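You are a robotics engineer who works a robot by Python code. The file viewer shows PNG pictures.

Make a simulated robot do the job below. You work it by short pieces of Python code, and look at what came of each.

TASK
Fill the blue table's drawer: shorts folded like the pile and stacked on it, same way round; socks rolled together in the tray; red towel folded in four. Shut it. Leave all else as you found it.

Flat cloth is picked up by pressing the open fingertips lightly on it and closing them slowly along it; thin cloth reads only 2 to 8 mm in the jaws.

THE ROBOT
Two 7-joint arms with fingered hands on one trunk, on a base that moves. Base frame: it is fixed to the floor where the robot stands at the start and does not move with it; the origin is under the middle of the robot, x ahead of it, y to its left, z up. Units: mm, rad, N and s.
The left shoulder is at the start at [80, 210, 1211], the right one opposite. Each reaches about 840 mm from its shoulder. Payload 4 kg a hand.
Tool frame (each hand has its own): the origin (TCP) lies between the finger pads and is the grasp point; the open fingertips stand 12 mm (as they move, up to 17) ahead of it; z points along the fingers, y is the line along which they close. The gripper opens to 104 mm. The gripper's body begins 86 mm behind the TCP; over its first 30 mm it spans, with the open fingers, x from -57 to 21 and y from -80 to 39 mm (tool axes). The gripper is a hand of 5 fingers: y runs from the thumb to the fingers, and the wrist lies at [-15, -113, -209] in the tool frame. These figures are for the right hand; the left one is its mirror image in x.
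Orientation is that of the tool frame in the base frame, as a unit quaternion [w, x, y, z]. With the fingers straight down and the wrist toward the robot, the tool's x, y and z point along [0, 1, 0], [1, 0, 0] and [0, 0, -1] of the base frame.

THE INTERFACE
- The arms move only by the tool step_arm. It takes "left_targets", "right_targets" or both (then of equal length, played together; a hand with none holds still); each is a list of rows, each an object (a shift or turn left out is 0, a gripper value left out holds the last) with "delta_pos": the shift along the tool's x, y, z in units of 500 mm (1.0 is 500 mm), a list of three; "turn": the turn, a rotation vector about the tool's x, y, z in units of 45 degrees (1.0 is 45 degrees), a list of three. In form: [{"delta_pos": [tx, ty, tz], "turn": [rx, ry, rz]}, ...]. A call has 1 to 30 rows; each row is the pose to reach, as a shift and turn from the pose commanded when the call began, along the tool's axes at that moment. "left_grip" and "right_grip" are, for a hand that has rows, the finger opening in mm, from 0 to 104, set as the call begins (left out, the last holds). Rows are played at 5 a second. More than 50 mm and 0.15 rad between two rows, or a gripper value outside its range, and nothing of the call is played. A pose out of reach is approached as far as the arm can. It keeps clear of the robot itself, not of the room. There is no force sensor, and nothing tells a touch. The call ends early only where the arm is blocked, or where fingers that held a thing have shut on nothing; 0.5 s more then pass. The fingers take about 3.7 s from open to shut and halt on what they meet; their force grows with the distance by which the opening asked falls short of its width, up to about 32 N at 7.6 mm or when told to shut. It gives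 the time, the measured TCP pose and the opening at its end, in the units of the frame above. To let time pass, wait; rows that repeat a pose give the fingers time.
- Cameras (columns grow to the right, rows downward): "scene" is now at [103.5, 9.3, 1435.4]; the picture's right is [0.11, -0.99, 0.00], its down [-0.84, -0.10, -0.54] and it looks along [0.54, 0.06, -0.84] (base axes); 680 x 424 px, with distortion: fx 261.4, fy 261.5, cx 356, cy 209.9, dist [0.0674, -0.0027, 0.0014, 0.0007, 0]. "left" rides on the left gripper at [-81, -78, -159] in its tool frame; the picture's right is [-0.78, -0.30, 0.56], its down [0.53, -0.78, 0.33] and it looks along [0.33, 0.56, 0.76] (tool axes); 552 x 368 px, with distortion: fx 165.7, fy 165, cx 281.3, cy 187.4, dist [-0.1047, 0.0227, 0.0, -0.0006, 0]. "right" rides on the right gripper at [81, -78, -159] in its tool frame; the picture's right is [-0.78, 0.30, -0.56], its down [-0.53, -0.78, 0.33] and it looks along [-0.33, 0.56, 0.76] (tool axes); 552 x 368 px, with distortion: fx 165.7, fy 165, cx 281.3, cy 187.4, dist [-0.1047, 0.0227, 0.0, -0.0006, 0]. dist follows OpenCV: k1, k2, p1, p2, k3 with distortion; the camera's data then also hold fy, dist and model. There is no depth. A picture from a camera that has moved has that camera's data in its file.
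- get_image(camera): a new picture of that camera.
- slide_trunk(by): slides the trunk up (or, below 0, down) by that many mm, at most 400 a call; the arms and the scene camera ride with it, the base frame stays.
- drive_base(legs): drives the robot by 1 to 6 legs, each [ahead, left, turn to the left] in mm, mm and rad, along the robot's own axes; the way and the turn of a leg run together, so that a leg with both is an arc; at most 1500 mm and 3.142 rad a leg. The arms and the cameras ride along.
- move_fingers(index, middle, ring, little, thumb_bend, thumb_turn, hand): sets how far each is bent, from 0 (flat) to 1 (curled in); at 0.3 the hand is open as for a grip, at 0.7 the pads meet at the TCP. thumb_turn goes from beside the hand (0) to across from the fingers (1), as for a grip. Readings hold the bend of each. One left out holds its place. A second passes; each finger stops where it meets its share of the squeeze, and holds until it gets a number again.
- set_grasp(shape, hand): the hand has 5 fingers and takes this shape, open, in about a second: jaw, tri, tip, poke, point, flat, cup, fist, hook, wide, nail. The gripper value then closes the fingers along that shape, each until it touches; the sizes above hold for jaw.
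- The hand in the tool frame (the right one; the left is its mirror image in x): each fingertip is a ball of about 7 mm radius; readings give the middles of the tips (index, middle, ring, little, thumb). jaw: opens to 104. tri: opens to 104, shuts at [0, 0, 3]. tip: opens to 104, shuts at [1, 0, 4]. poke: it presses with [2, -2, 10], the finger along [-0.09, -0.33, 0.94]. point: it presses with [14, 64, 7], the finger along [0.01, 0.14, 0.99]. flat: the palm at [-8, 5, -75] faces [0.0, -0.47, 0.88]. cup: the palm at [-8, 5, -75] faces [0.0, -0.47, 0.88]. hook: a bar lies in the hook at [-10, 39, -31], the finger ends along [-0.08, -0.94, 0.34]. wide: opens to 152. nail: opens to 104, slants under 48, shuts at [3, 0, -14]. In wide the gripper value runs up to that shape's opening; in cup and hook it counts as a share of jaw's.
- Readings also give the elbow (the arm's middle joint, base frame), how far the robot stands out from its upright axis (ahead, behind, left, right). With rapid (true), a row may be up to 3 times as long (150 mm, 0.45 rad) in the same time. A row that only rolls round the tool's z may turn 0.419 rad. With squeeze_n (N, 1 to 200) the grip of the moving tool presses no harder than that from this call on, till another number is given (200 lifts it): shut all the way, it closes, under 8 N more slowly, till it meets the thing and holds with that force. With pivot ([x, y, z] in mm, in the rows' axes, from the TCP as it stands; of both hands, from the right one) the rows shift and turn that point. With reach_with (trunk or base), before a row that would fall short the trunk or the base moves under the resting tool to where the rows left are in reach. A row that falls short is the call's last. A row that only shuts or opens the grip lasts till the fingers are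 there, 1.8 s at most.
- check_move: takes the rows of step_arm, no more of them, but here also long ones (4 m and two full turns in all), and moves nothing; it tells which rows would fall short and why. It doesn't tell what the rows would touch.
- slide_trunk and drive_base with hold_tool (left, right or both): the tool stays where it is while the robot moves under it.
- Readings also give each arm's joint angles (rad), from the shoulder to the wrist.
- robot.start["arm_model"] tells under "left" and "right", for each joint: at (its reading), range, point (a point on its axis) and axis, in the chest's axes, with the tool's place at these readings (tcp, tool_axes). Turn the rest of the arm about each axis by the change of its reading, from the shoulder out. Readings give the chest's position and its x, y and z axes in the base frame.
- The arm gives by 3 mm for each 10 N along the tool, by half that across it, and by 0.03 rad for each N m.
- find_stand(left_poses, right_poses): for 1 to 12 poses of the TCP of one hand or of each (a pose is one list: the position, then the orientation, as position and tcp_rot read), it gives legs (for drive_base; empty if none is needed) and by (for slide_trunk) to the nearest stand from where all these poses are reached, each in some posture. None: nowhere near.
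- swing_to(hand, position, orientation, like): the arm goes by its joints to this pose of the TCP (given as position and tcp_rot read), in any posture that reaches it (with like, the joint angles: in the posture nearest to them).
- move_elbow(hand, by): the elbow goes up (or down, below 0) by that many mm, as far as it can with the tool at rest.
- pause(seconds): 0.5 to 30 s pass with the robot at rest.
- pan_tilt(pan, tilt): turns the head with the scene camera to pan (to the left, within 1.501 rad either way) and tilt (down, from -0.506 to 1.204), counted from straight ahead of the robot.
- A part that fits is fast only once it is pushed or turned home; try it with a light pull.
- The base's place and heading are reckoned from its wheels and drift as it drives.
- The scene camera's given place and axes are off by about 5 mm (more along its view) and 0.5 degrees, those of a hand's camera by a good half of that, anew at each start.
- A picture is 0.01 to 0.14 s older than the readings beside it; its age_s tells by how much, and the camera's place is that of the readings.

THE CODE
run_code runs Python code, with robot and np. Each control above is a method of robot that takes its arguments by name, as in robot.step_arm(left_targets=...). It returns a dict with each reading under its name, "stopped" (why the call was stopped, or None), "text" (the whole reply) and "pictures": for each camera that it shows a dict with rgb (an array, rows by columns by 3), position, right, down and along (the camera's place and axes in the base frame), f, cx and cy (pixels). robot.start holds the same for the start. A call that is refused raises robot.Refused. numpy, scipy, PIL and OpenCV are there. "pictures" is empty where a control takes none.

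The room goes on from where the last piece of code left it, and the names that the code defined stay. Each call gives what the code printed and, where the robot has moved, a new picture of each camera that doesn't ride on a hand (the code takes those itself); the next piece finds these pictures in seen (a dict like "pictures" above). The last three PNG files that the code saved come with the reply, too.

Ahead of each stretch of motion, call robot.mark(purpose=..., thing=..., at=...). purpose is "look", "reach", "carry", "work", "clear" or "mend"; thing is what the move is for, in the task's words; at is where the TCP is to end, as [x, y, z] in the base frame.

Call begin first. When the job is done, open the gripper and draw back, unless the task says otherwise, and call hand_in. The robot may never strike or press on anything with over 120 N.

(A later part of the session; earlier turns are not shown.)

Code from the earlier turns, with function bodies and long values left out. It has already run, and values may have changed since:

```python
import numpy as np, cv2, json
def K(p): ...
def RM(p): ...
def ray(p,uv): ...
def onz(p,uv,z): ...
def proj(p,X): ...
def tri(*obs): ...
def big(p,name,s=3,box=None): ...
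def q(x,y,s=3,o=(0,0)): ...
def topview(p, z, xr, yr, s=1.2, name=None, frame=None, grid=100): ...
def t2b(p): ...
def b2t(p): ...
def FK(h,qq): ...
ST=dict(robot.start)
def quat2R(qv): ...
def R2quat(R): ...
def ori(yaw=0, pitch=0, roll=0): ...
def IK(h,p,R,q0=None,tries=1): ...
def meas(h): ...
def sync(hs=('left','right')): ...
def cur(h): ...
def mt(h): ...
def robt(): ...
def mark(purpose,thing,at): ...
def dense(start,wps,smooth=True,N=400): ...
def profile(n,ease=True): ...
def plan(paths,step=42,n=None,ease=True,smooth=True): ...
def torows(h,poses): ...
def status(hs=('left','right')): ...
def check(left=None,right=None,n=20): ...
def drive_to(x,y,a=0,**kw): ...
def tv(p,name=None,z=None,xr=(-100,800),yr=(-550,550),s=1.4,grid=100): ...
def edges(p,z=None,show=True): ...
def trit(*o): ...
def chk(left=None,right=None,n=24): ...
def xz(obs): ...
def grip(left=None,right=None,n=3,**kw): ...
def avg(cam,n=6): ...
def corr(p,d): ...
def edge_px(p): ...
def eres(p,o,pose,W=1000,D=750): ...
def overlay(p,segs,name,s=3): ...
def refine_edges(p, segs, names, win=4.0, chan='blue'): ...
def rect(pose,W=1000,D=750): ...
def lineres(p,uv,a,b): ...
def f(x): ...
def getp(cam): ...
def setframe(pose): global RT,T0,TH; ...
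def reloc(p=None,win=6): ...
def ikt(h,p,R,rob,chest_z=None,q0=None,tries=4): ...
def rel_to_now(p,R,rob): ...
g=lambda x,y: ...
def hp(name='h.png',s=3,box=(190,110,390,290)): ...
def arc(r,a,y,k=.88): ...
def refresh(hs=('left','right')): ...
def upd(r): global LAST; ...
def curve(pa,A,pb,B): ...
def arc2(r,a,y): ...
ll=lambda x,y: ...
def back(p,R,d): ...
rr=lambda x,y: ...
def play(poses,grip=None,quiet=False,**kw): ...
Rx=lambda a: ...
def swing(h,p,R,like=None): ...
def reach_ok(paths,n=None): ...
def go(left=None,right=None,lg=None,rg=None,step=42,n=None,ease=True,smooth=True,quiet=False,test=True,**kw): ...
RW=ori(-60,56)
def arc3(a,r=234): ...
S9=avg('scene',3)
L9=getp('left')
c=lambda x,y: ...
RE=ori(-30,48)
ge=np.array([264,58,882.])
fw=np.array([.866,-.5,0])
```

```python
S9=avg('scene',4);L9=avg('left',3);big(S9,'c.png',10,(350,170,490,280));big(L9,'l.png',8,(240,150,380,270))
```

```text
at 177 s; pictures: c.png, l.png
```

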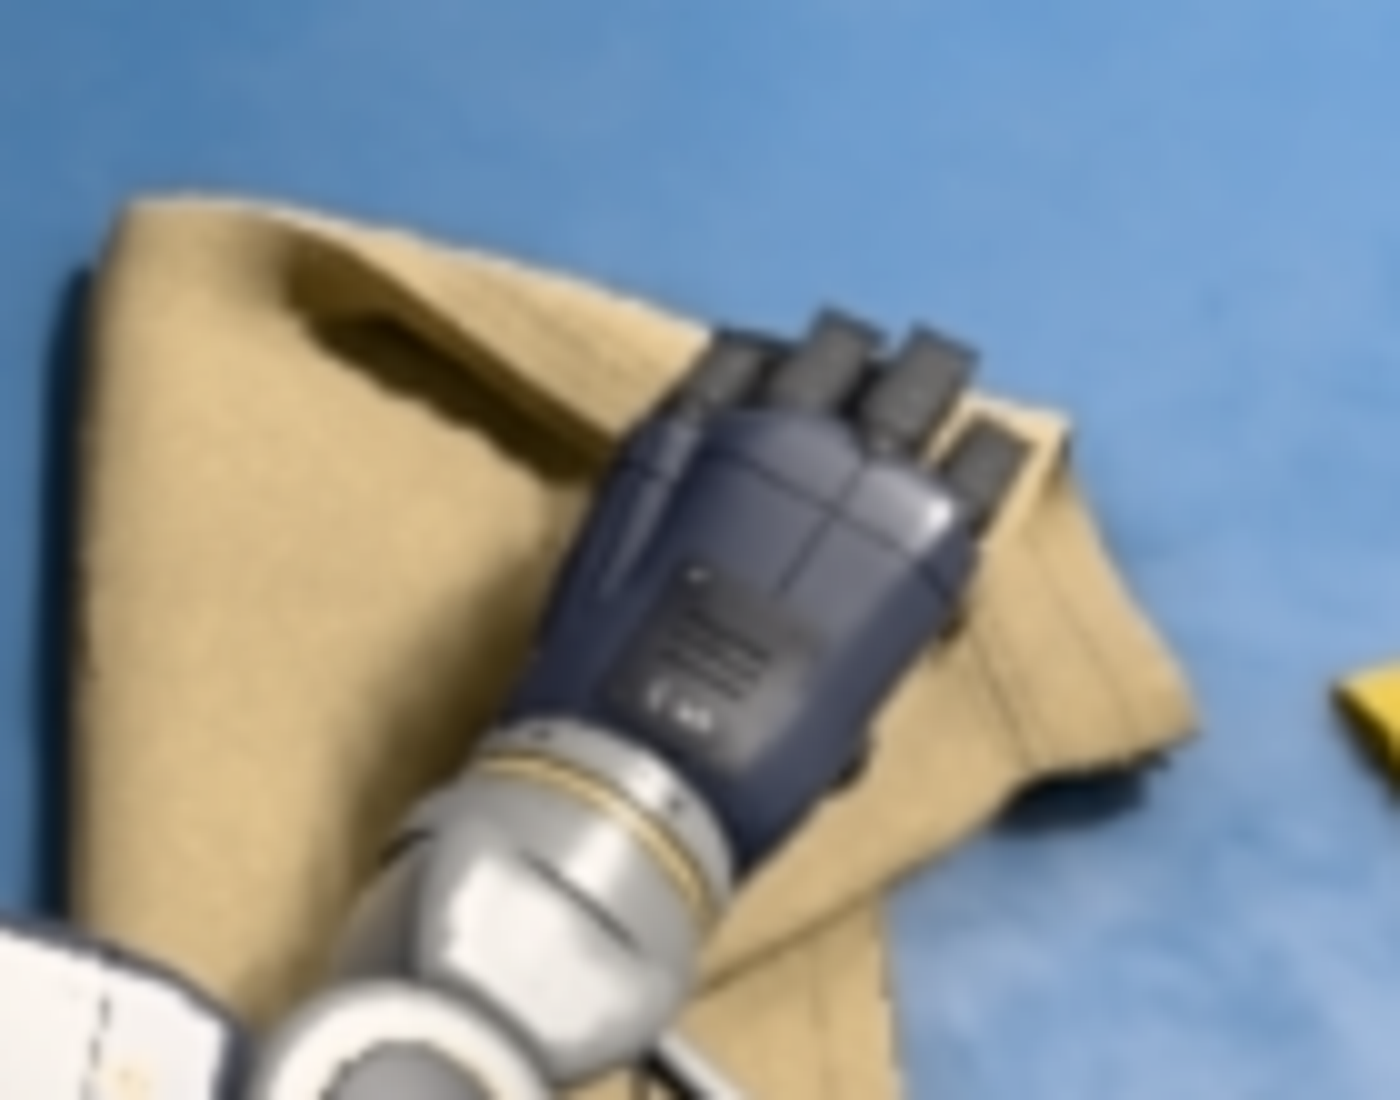

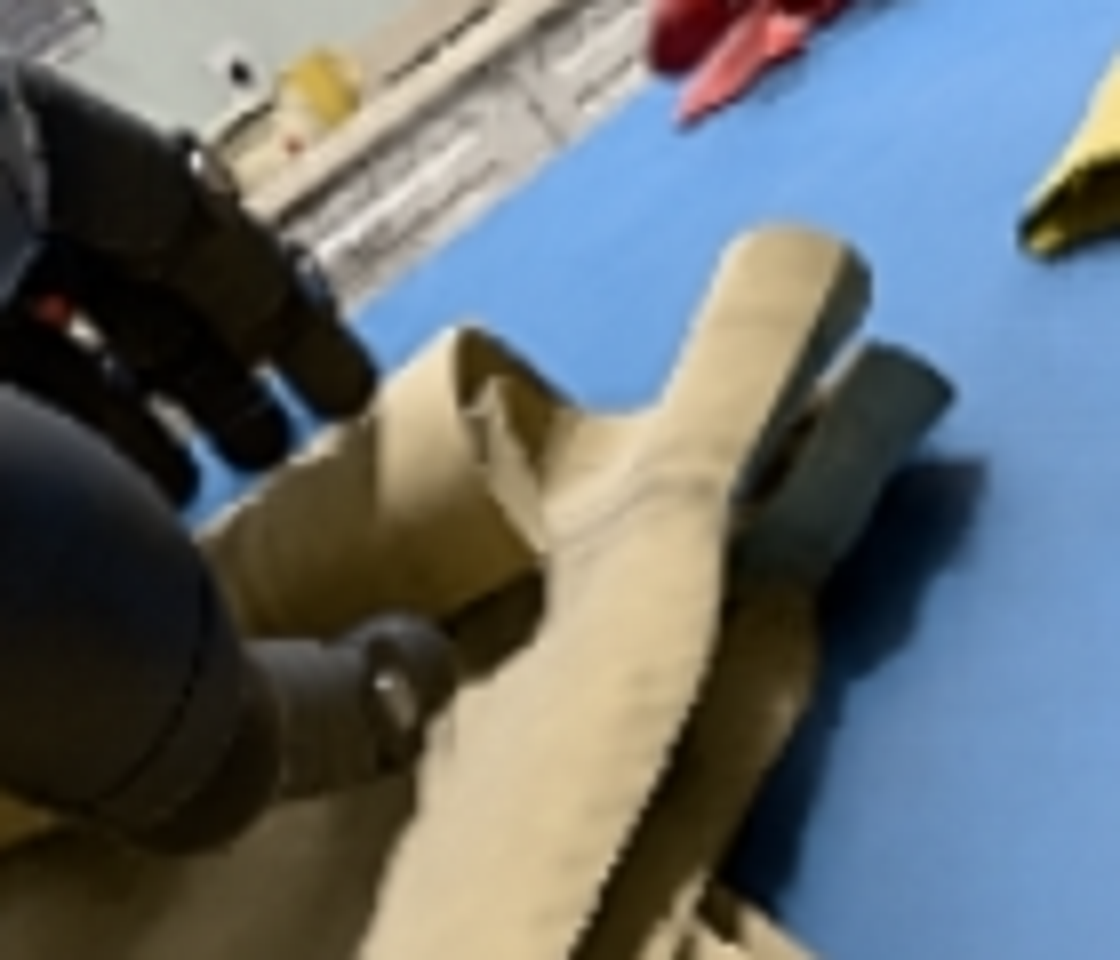

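```python
ll=lambda x,y:q(x,y,8,(240,150))
Sprev=dict(S9)
print('tip',trit((S9,c(858,522)),(L9,ll(540,545))),'base',trit((S9,c(940,398)),(L9,ll(470,335))),'near corner',trit((S9,c(1018,552)),(L9,ll(820,240))),'near seam',trit((S9,c(920,590)),(L9,ll(725,485))))
print('shadow line',b2t(onz(L9,ll(500,640),852)))
P,R=meas('left');print([b2t(P+R@np.array(t)) for t in ST['left_fingertips']])
```

```text
tip (array([236.8,  44.3, 869.5]), [3.7, 3.7]) base (array([288.8,  17.5, 887.7]), [0.9, 0.9]) near corner (array([223.9,  -8.8, 881.4]), [0.3, 0.3]) near seam (array([207.4,  26.7, 872.2]), [0.7, 0.7])
shadow line [266.6  48.5 852. ]
[array([276. ,  43.5, 894.5]), array([284.6,  57.8, 894.6]), array([290.8,  73. , 897.8]), array([292.1,  90.8, 907.3]), array([252.7,  64. , 861.1])]
at 177 s; pictures: none, as the robot has not moved
```

```python
go(left=[([268,55,877.5],None),([279,50,877.5],None)],step=7,quiet=True)
big(getp('left'),'h0.png',8,(240,150,380,270))
go(left=[([277,50,880],None)],lg=0,n=7,ease=False)
big(getp('left'),'h.png',8,(240,150,380,270))
```

```text
left at [276.1  49.5 878.7] err [-0.9 -0.5 -1.3] ang 0.3 open 0.0 elbow [127. 470. 998.] q [   6.   44. -107.   83.  -48.  -62.  106.]
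at 181 s; pictures: scene, h0.png, h.png
```

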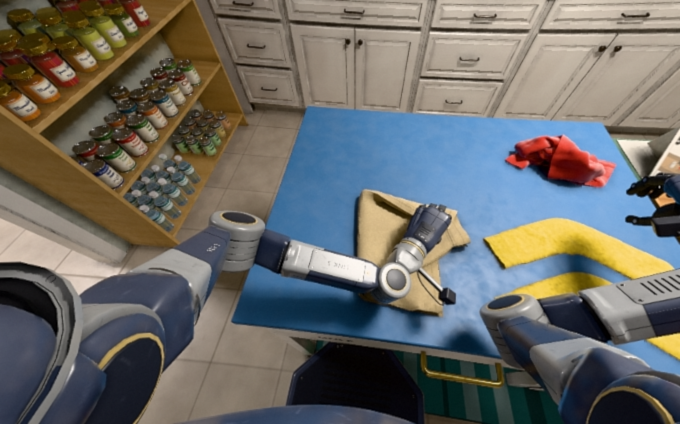

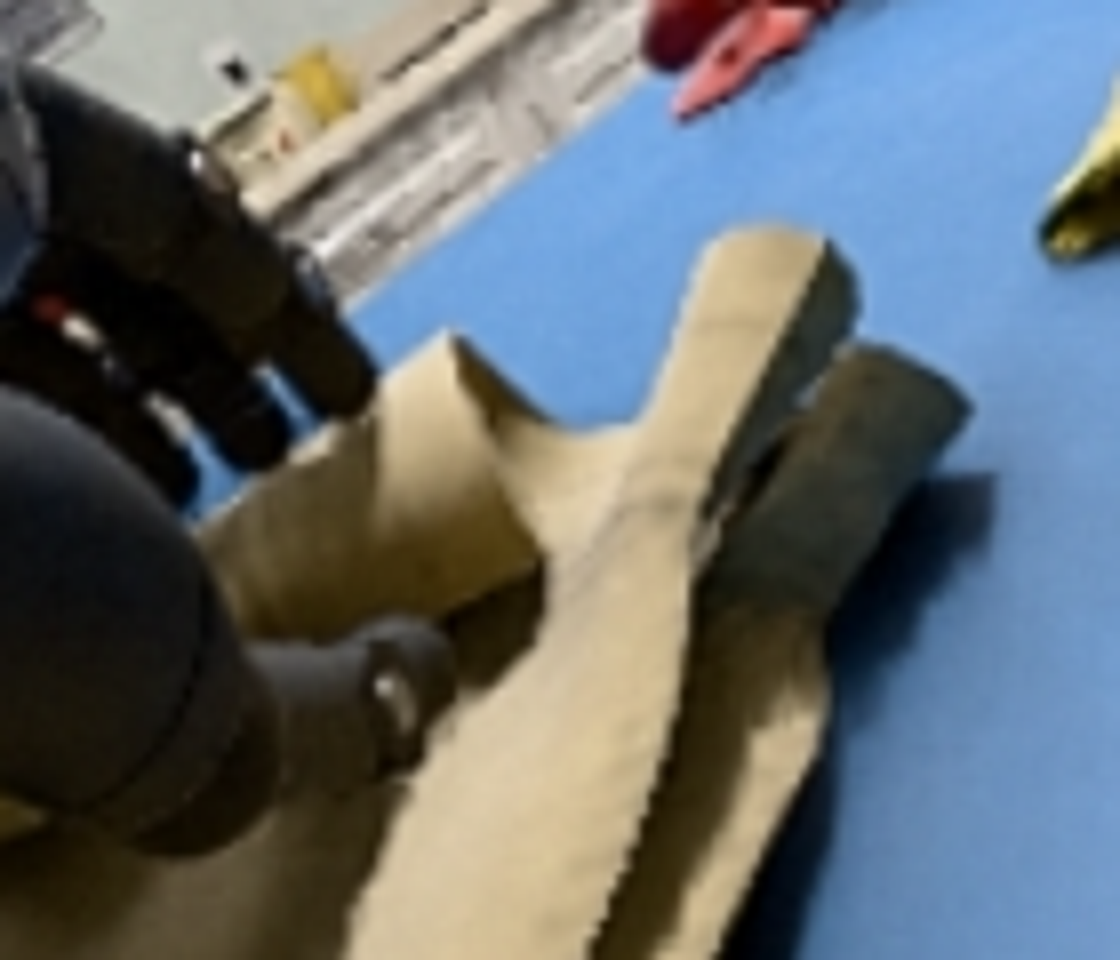

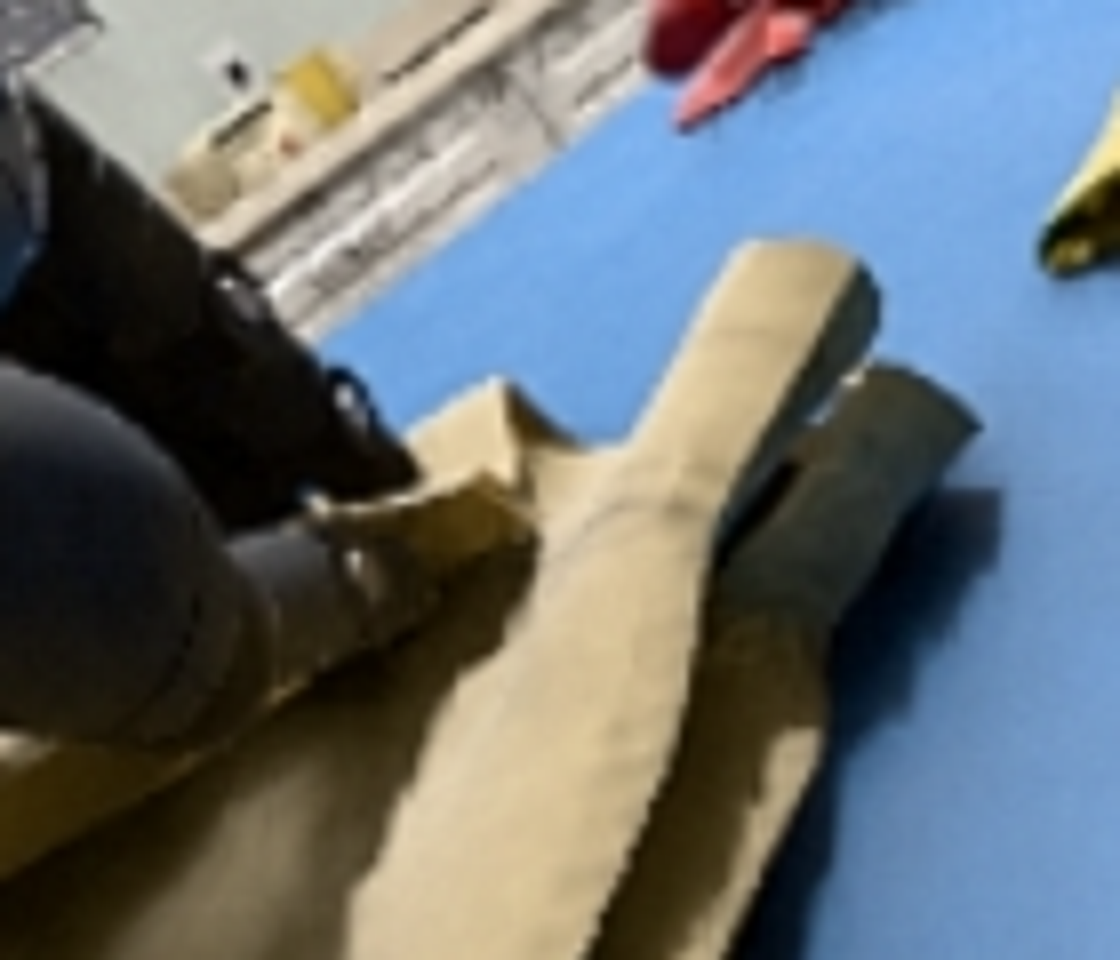

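```python
go(left=[([290,48,910],ori(-30,32)),([322,40,935],ori(-25,10)),([355,28,915],ori(-20,-12))],right=[([215,-130,965],ori(35,15))],rg=30,step=24)
S9=avg('scene',3);L9=getp('left');R9=getp('right');big(S9,'c.png',6,(300,130,540,340));big(L9,'l.png',3);big(R9,'r.png',3)
```

```text
left at [355.   27.5 912.6] err [ 0.  -0.5 -2.4] ang 0.4 open 0.0 elbow [ 187.  334. 1115.] q [-23.  73. -67.  40.  46. -73.  43.]
right at [ 215.4 -129.9  964.8] err [ 0.4  0.1 -0.2] ang 0.2 open 30.2 elbow [-20. -56. 926.] q [  46.   22.    5.  107.   55. -112.  -56.]
at 186 s; pictures: scene, c.png, l.png, r.png
```

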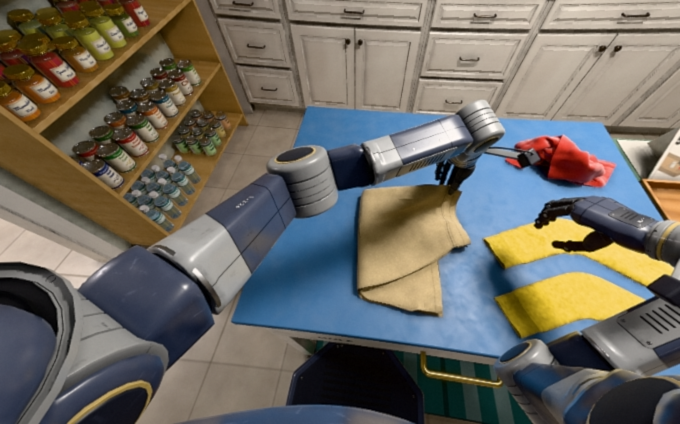

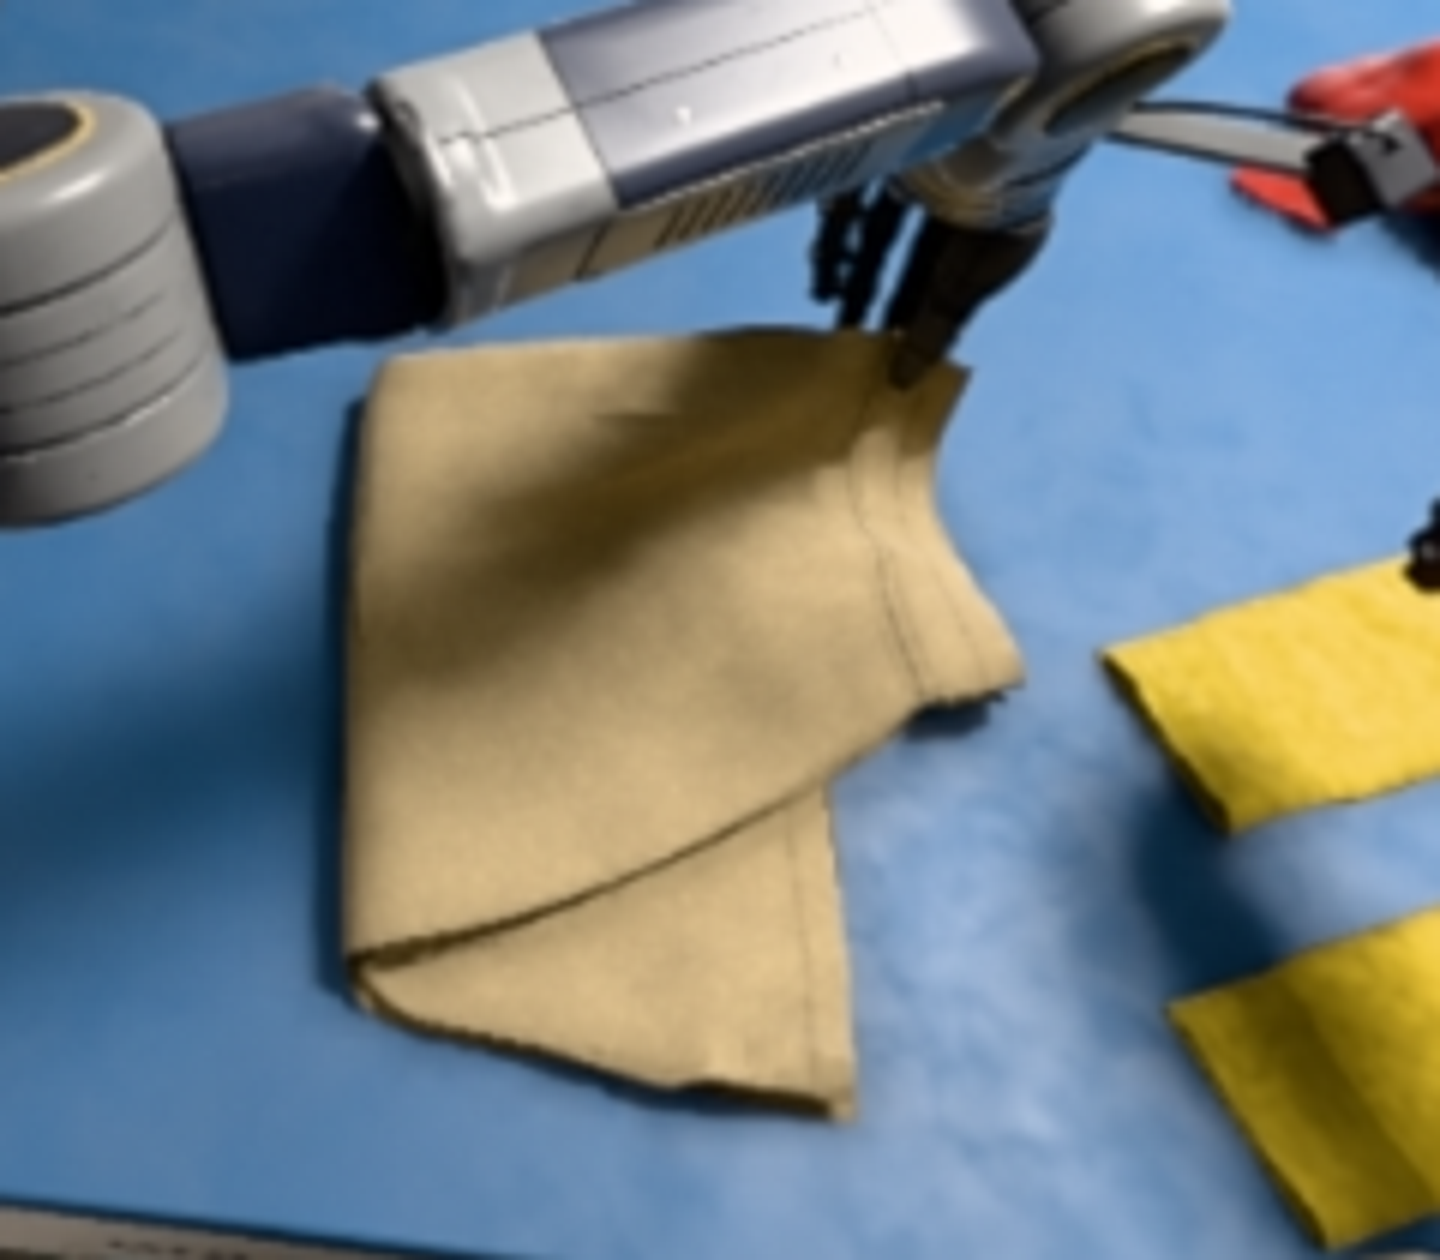

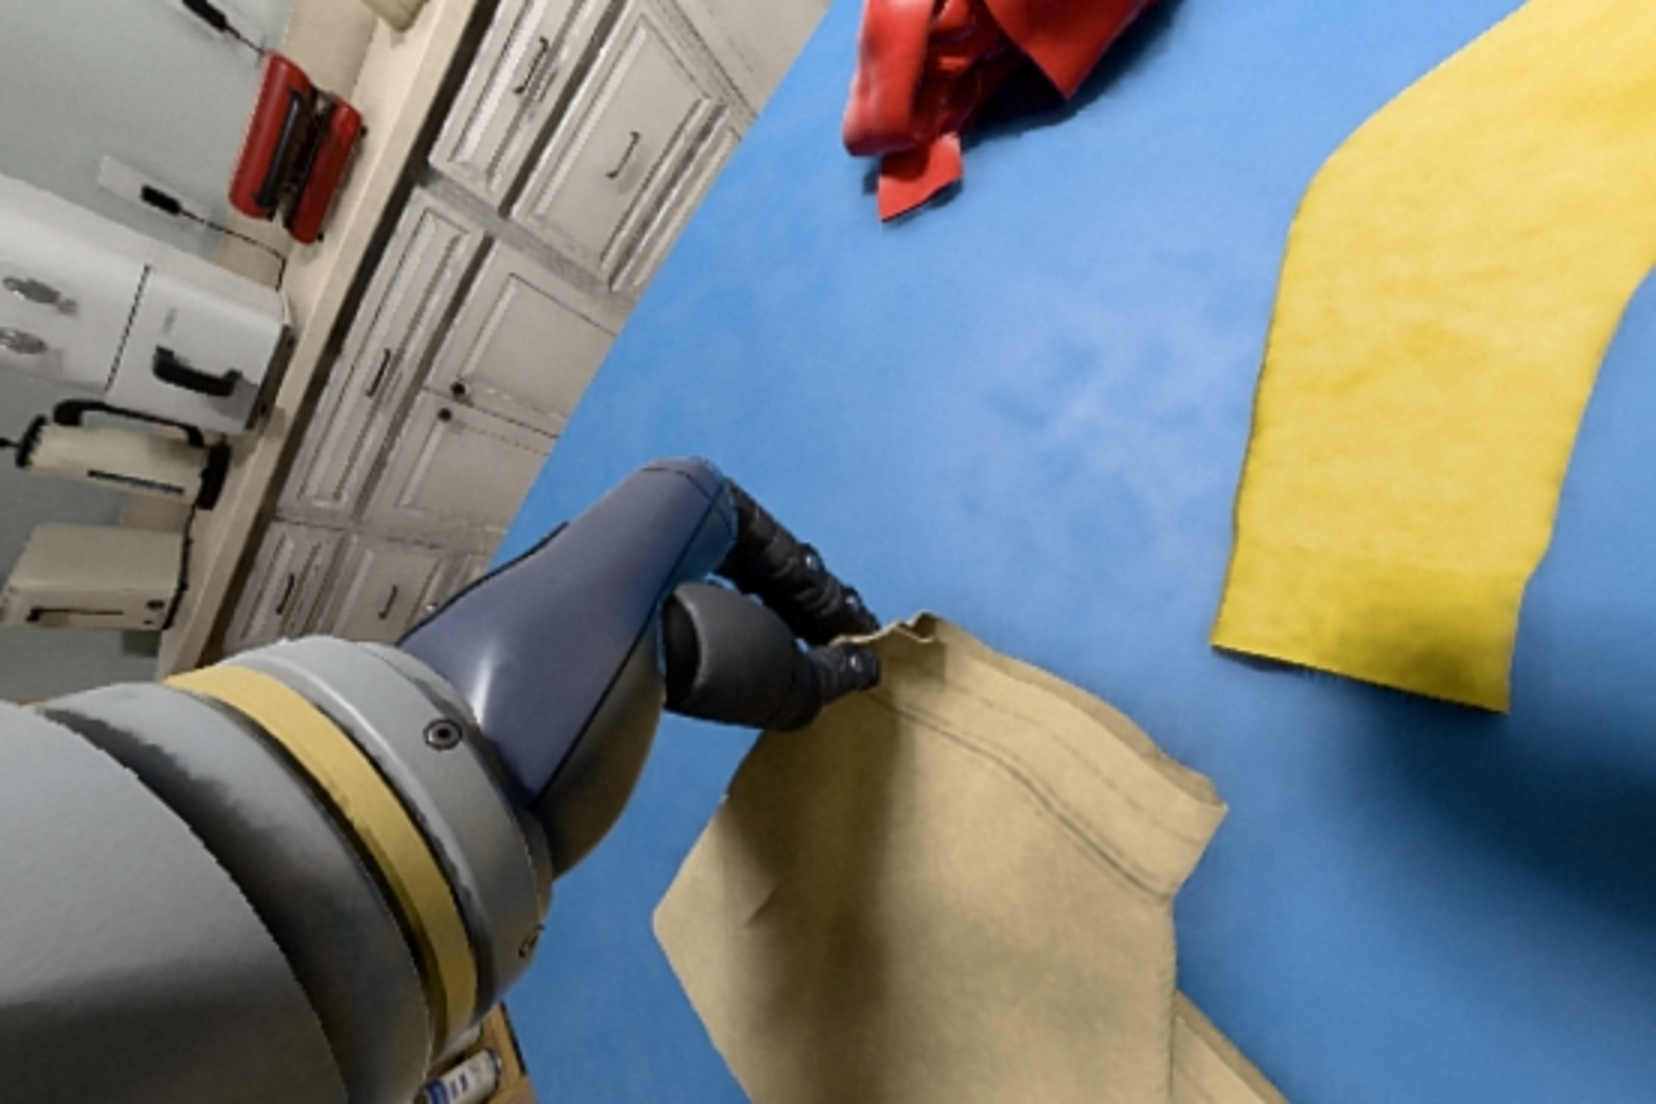

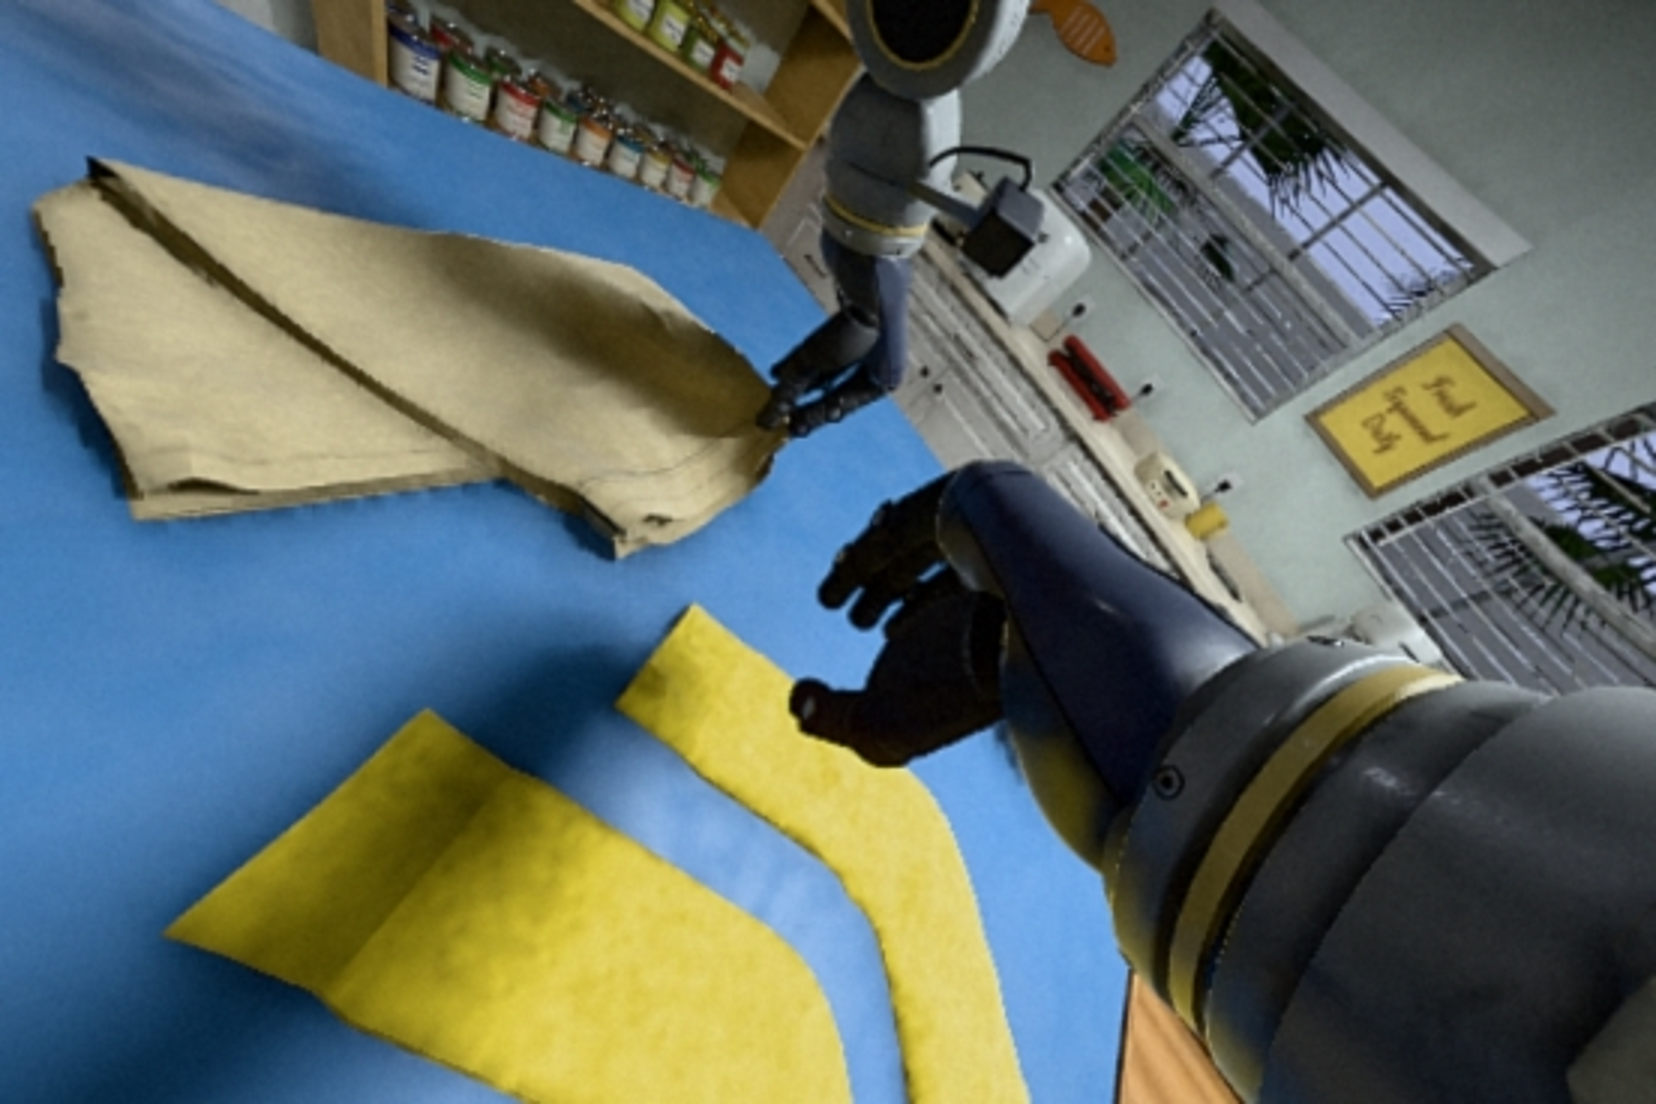

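```python
sync();mark('mend','shorts',[190,15,854])
RP=ori(15,8)
go(right=[([228,-20,925],RP),([238,18,885],RP),([238,18,853.5],RP)],rg=8,step=28)
go(right=[([190,18,853.5],None)],left=[([338,14,893],ori(-20,-20))],step=12)
S9=avg('scene',3);big(S9,'c.png',6,(300,130,540,340));big(getp('left'),'l.png',2.5);big(getp('right'),'r.png',2.5)
```

```text
right at [237.7  17.8 858.1] err [-0.3 -0.2  4.6] ang 0.4 open 7.8 elbow [-141.   33.  916.] q [ 24.  -8. -12. 118.  19. -71. -28.]
left at [337.   13.7 893.4] err [-1.  -0.3  0.4] ang 0.4 open 0.0 elbow [ 172.  297. 1122.] q [-31.  74. -64.  26.  51. -73.  36.]
right at [190.9  17.2 856.6] err [ 0.9 -0.8  3.1] ang 0.5 open 2.2 elbow [-188.   58.  932.] q [ 25. -18.  -8. 125.  22. -70. -34.]
at 191 s; pictures: scene, c.png, l.png, r.png
```

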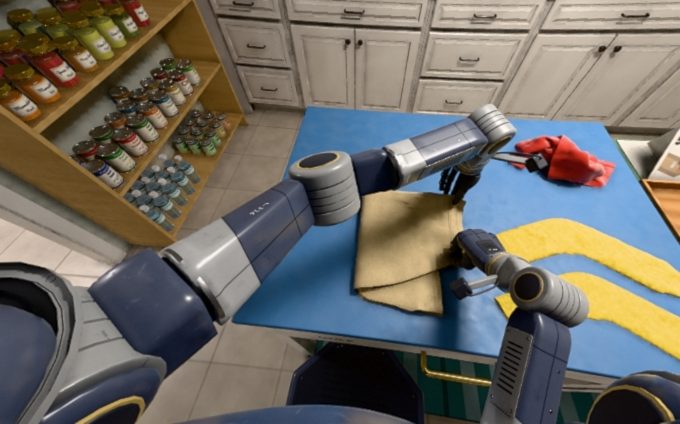

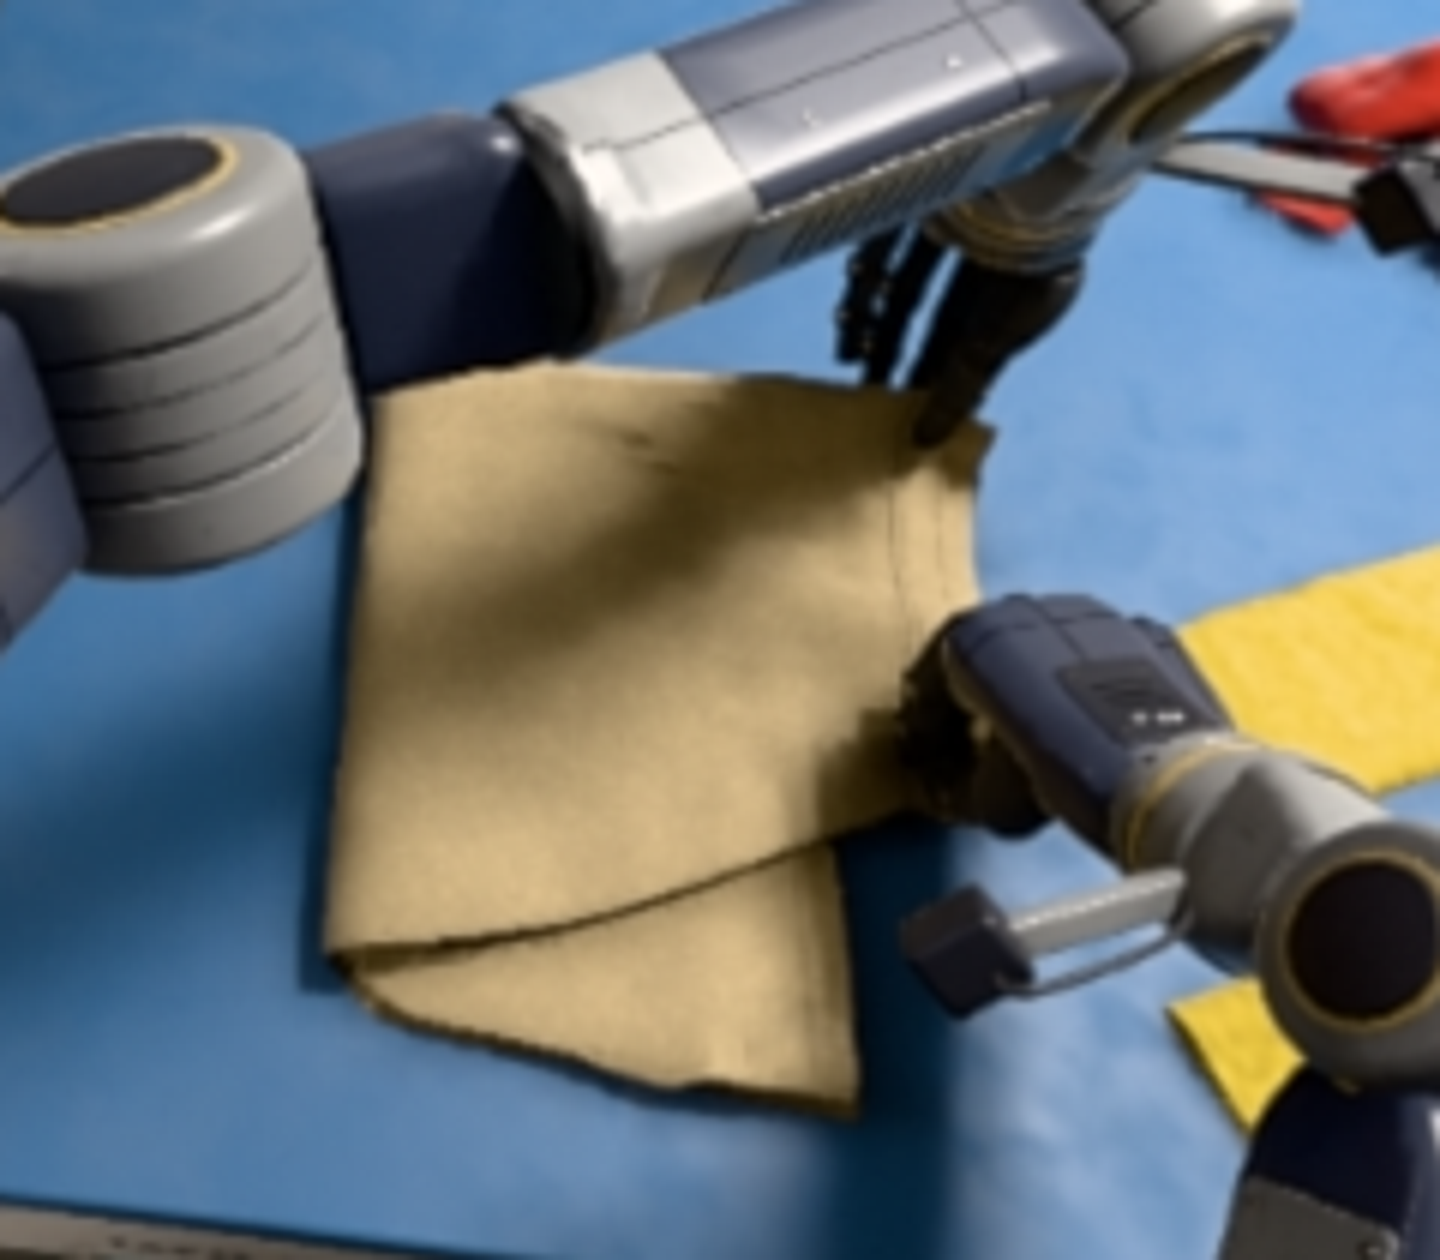

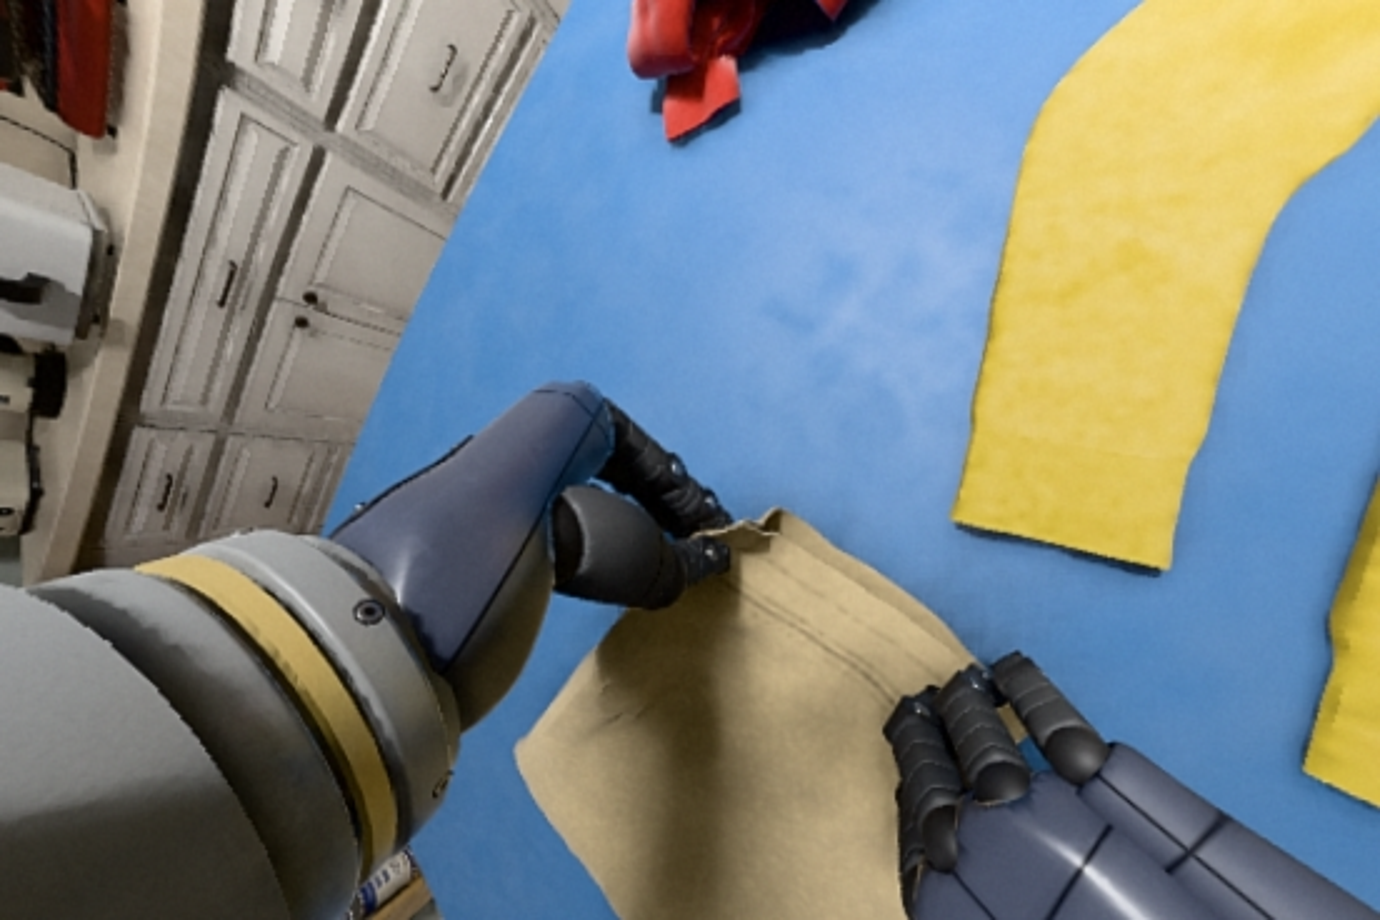

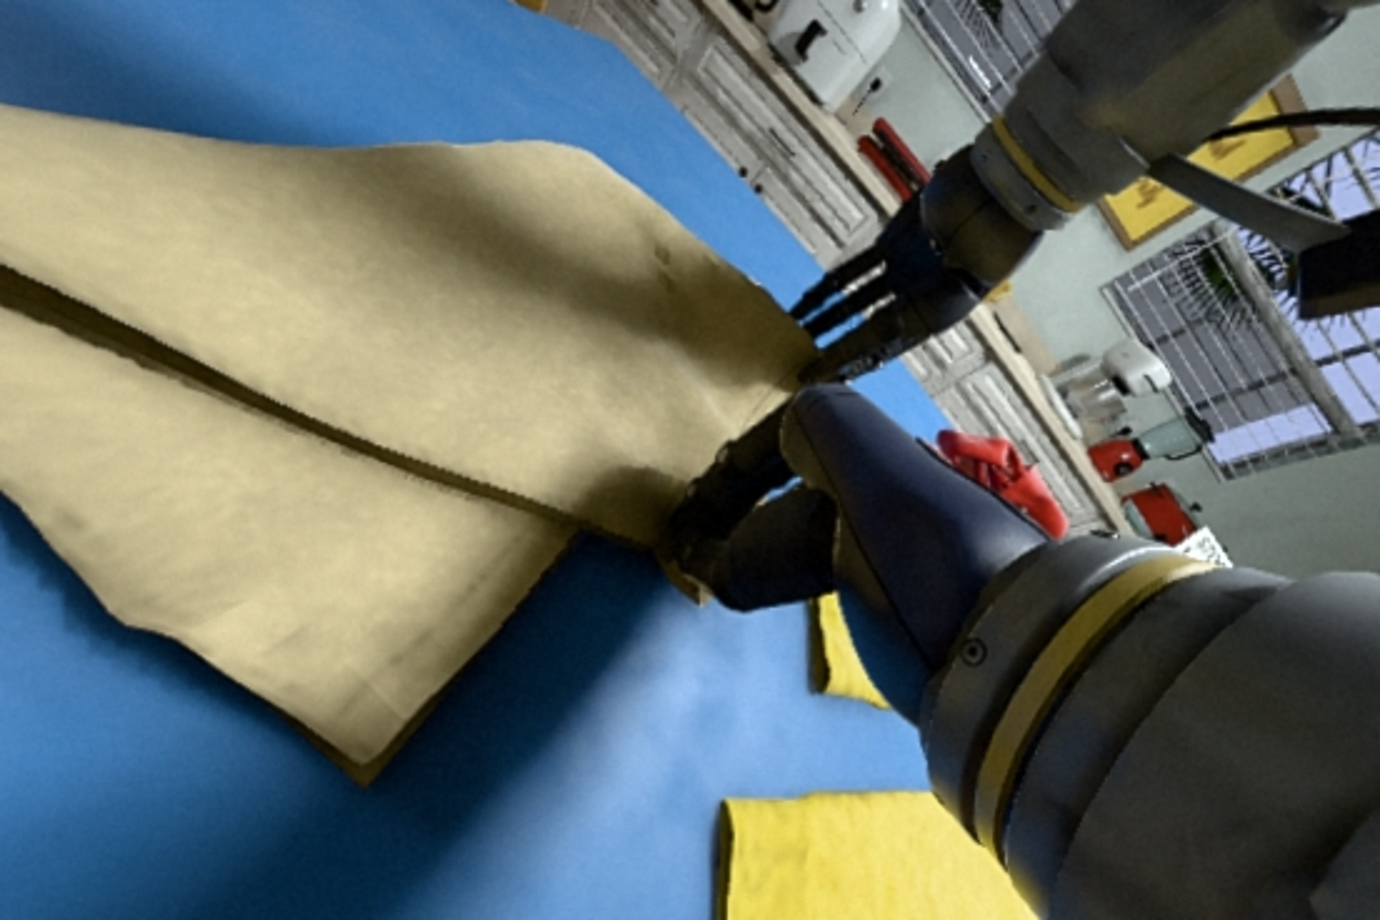

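```python
go(left=[([344,8,873],ori(-20,-22))],step=10,quiet=True)
mark('clear','shorts',[250,430,990])
go(left=[([346,8,874],None)],lg=24,n=4,quiet=True)
go(left=[([362,8,900],ori(-20,-15)),([350,90,975],ori(-20,0)),([300,420,985],ori(-15,15))],right=[([190,17,880],None),([200,-50,950],ori(15,15)),([230,-160,960],ori(10,20))],rg=40,step=40)
S9=avg('scene',3);tv(S9,'t.png',z=862,xr=(0,420),yr=(-120,320),s=2.4,grid=50);R9=getp('right');L9=getp('left');big(R9,'r.png',3);big(L9,'l.png',2.5)
```

```text
left at [300.4 420.7 985.3] err [0.4 0.7 0.3] ang 0.3 open 25.8 elbow [ -28.  684. 1057.] q [ 74.  59. -89. 121.  39. -61.  30.]
right at [ 230.  -159.   960.2] err [-0.   1.   0.2] ang 0.1 open 38.2 elbow [-49. -16. 914.] q [ 41.  13.  12. 114.  46. -94. -47.]
at 200 s; pictures: scene, t.png, r.png, l.png
```

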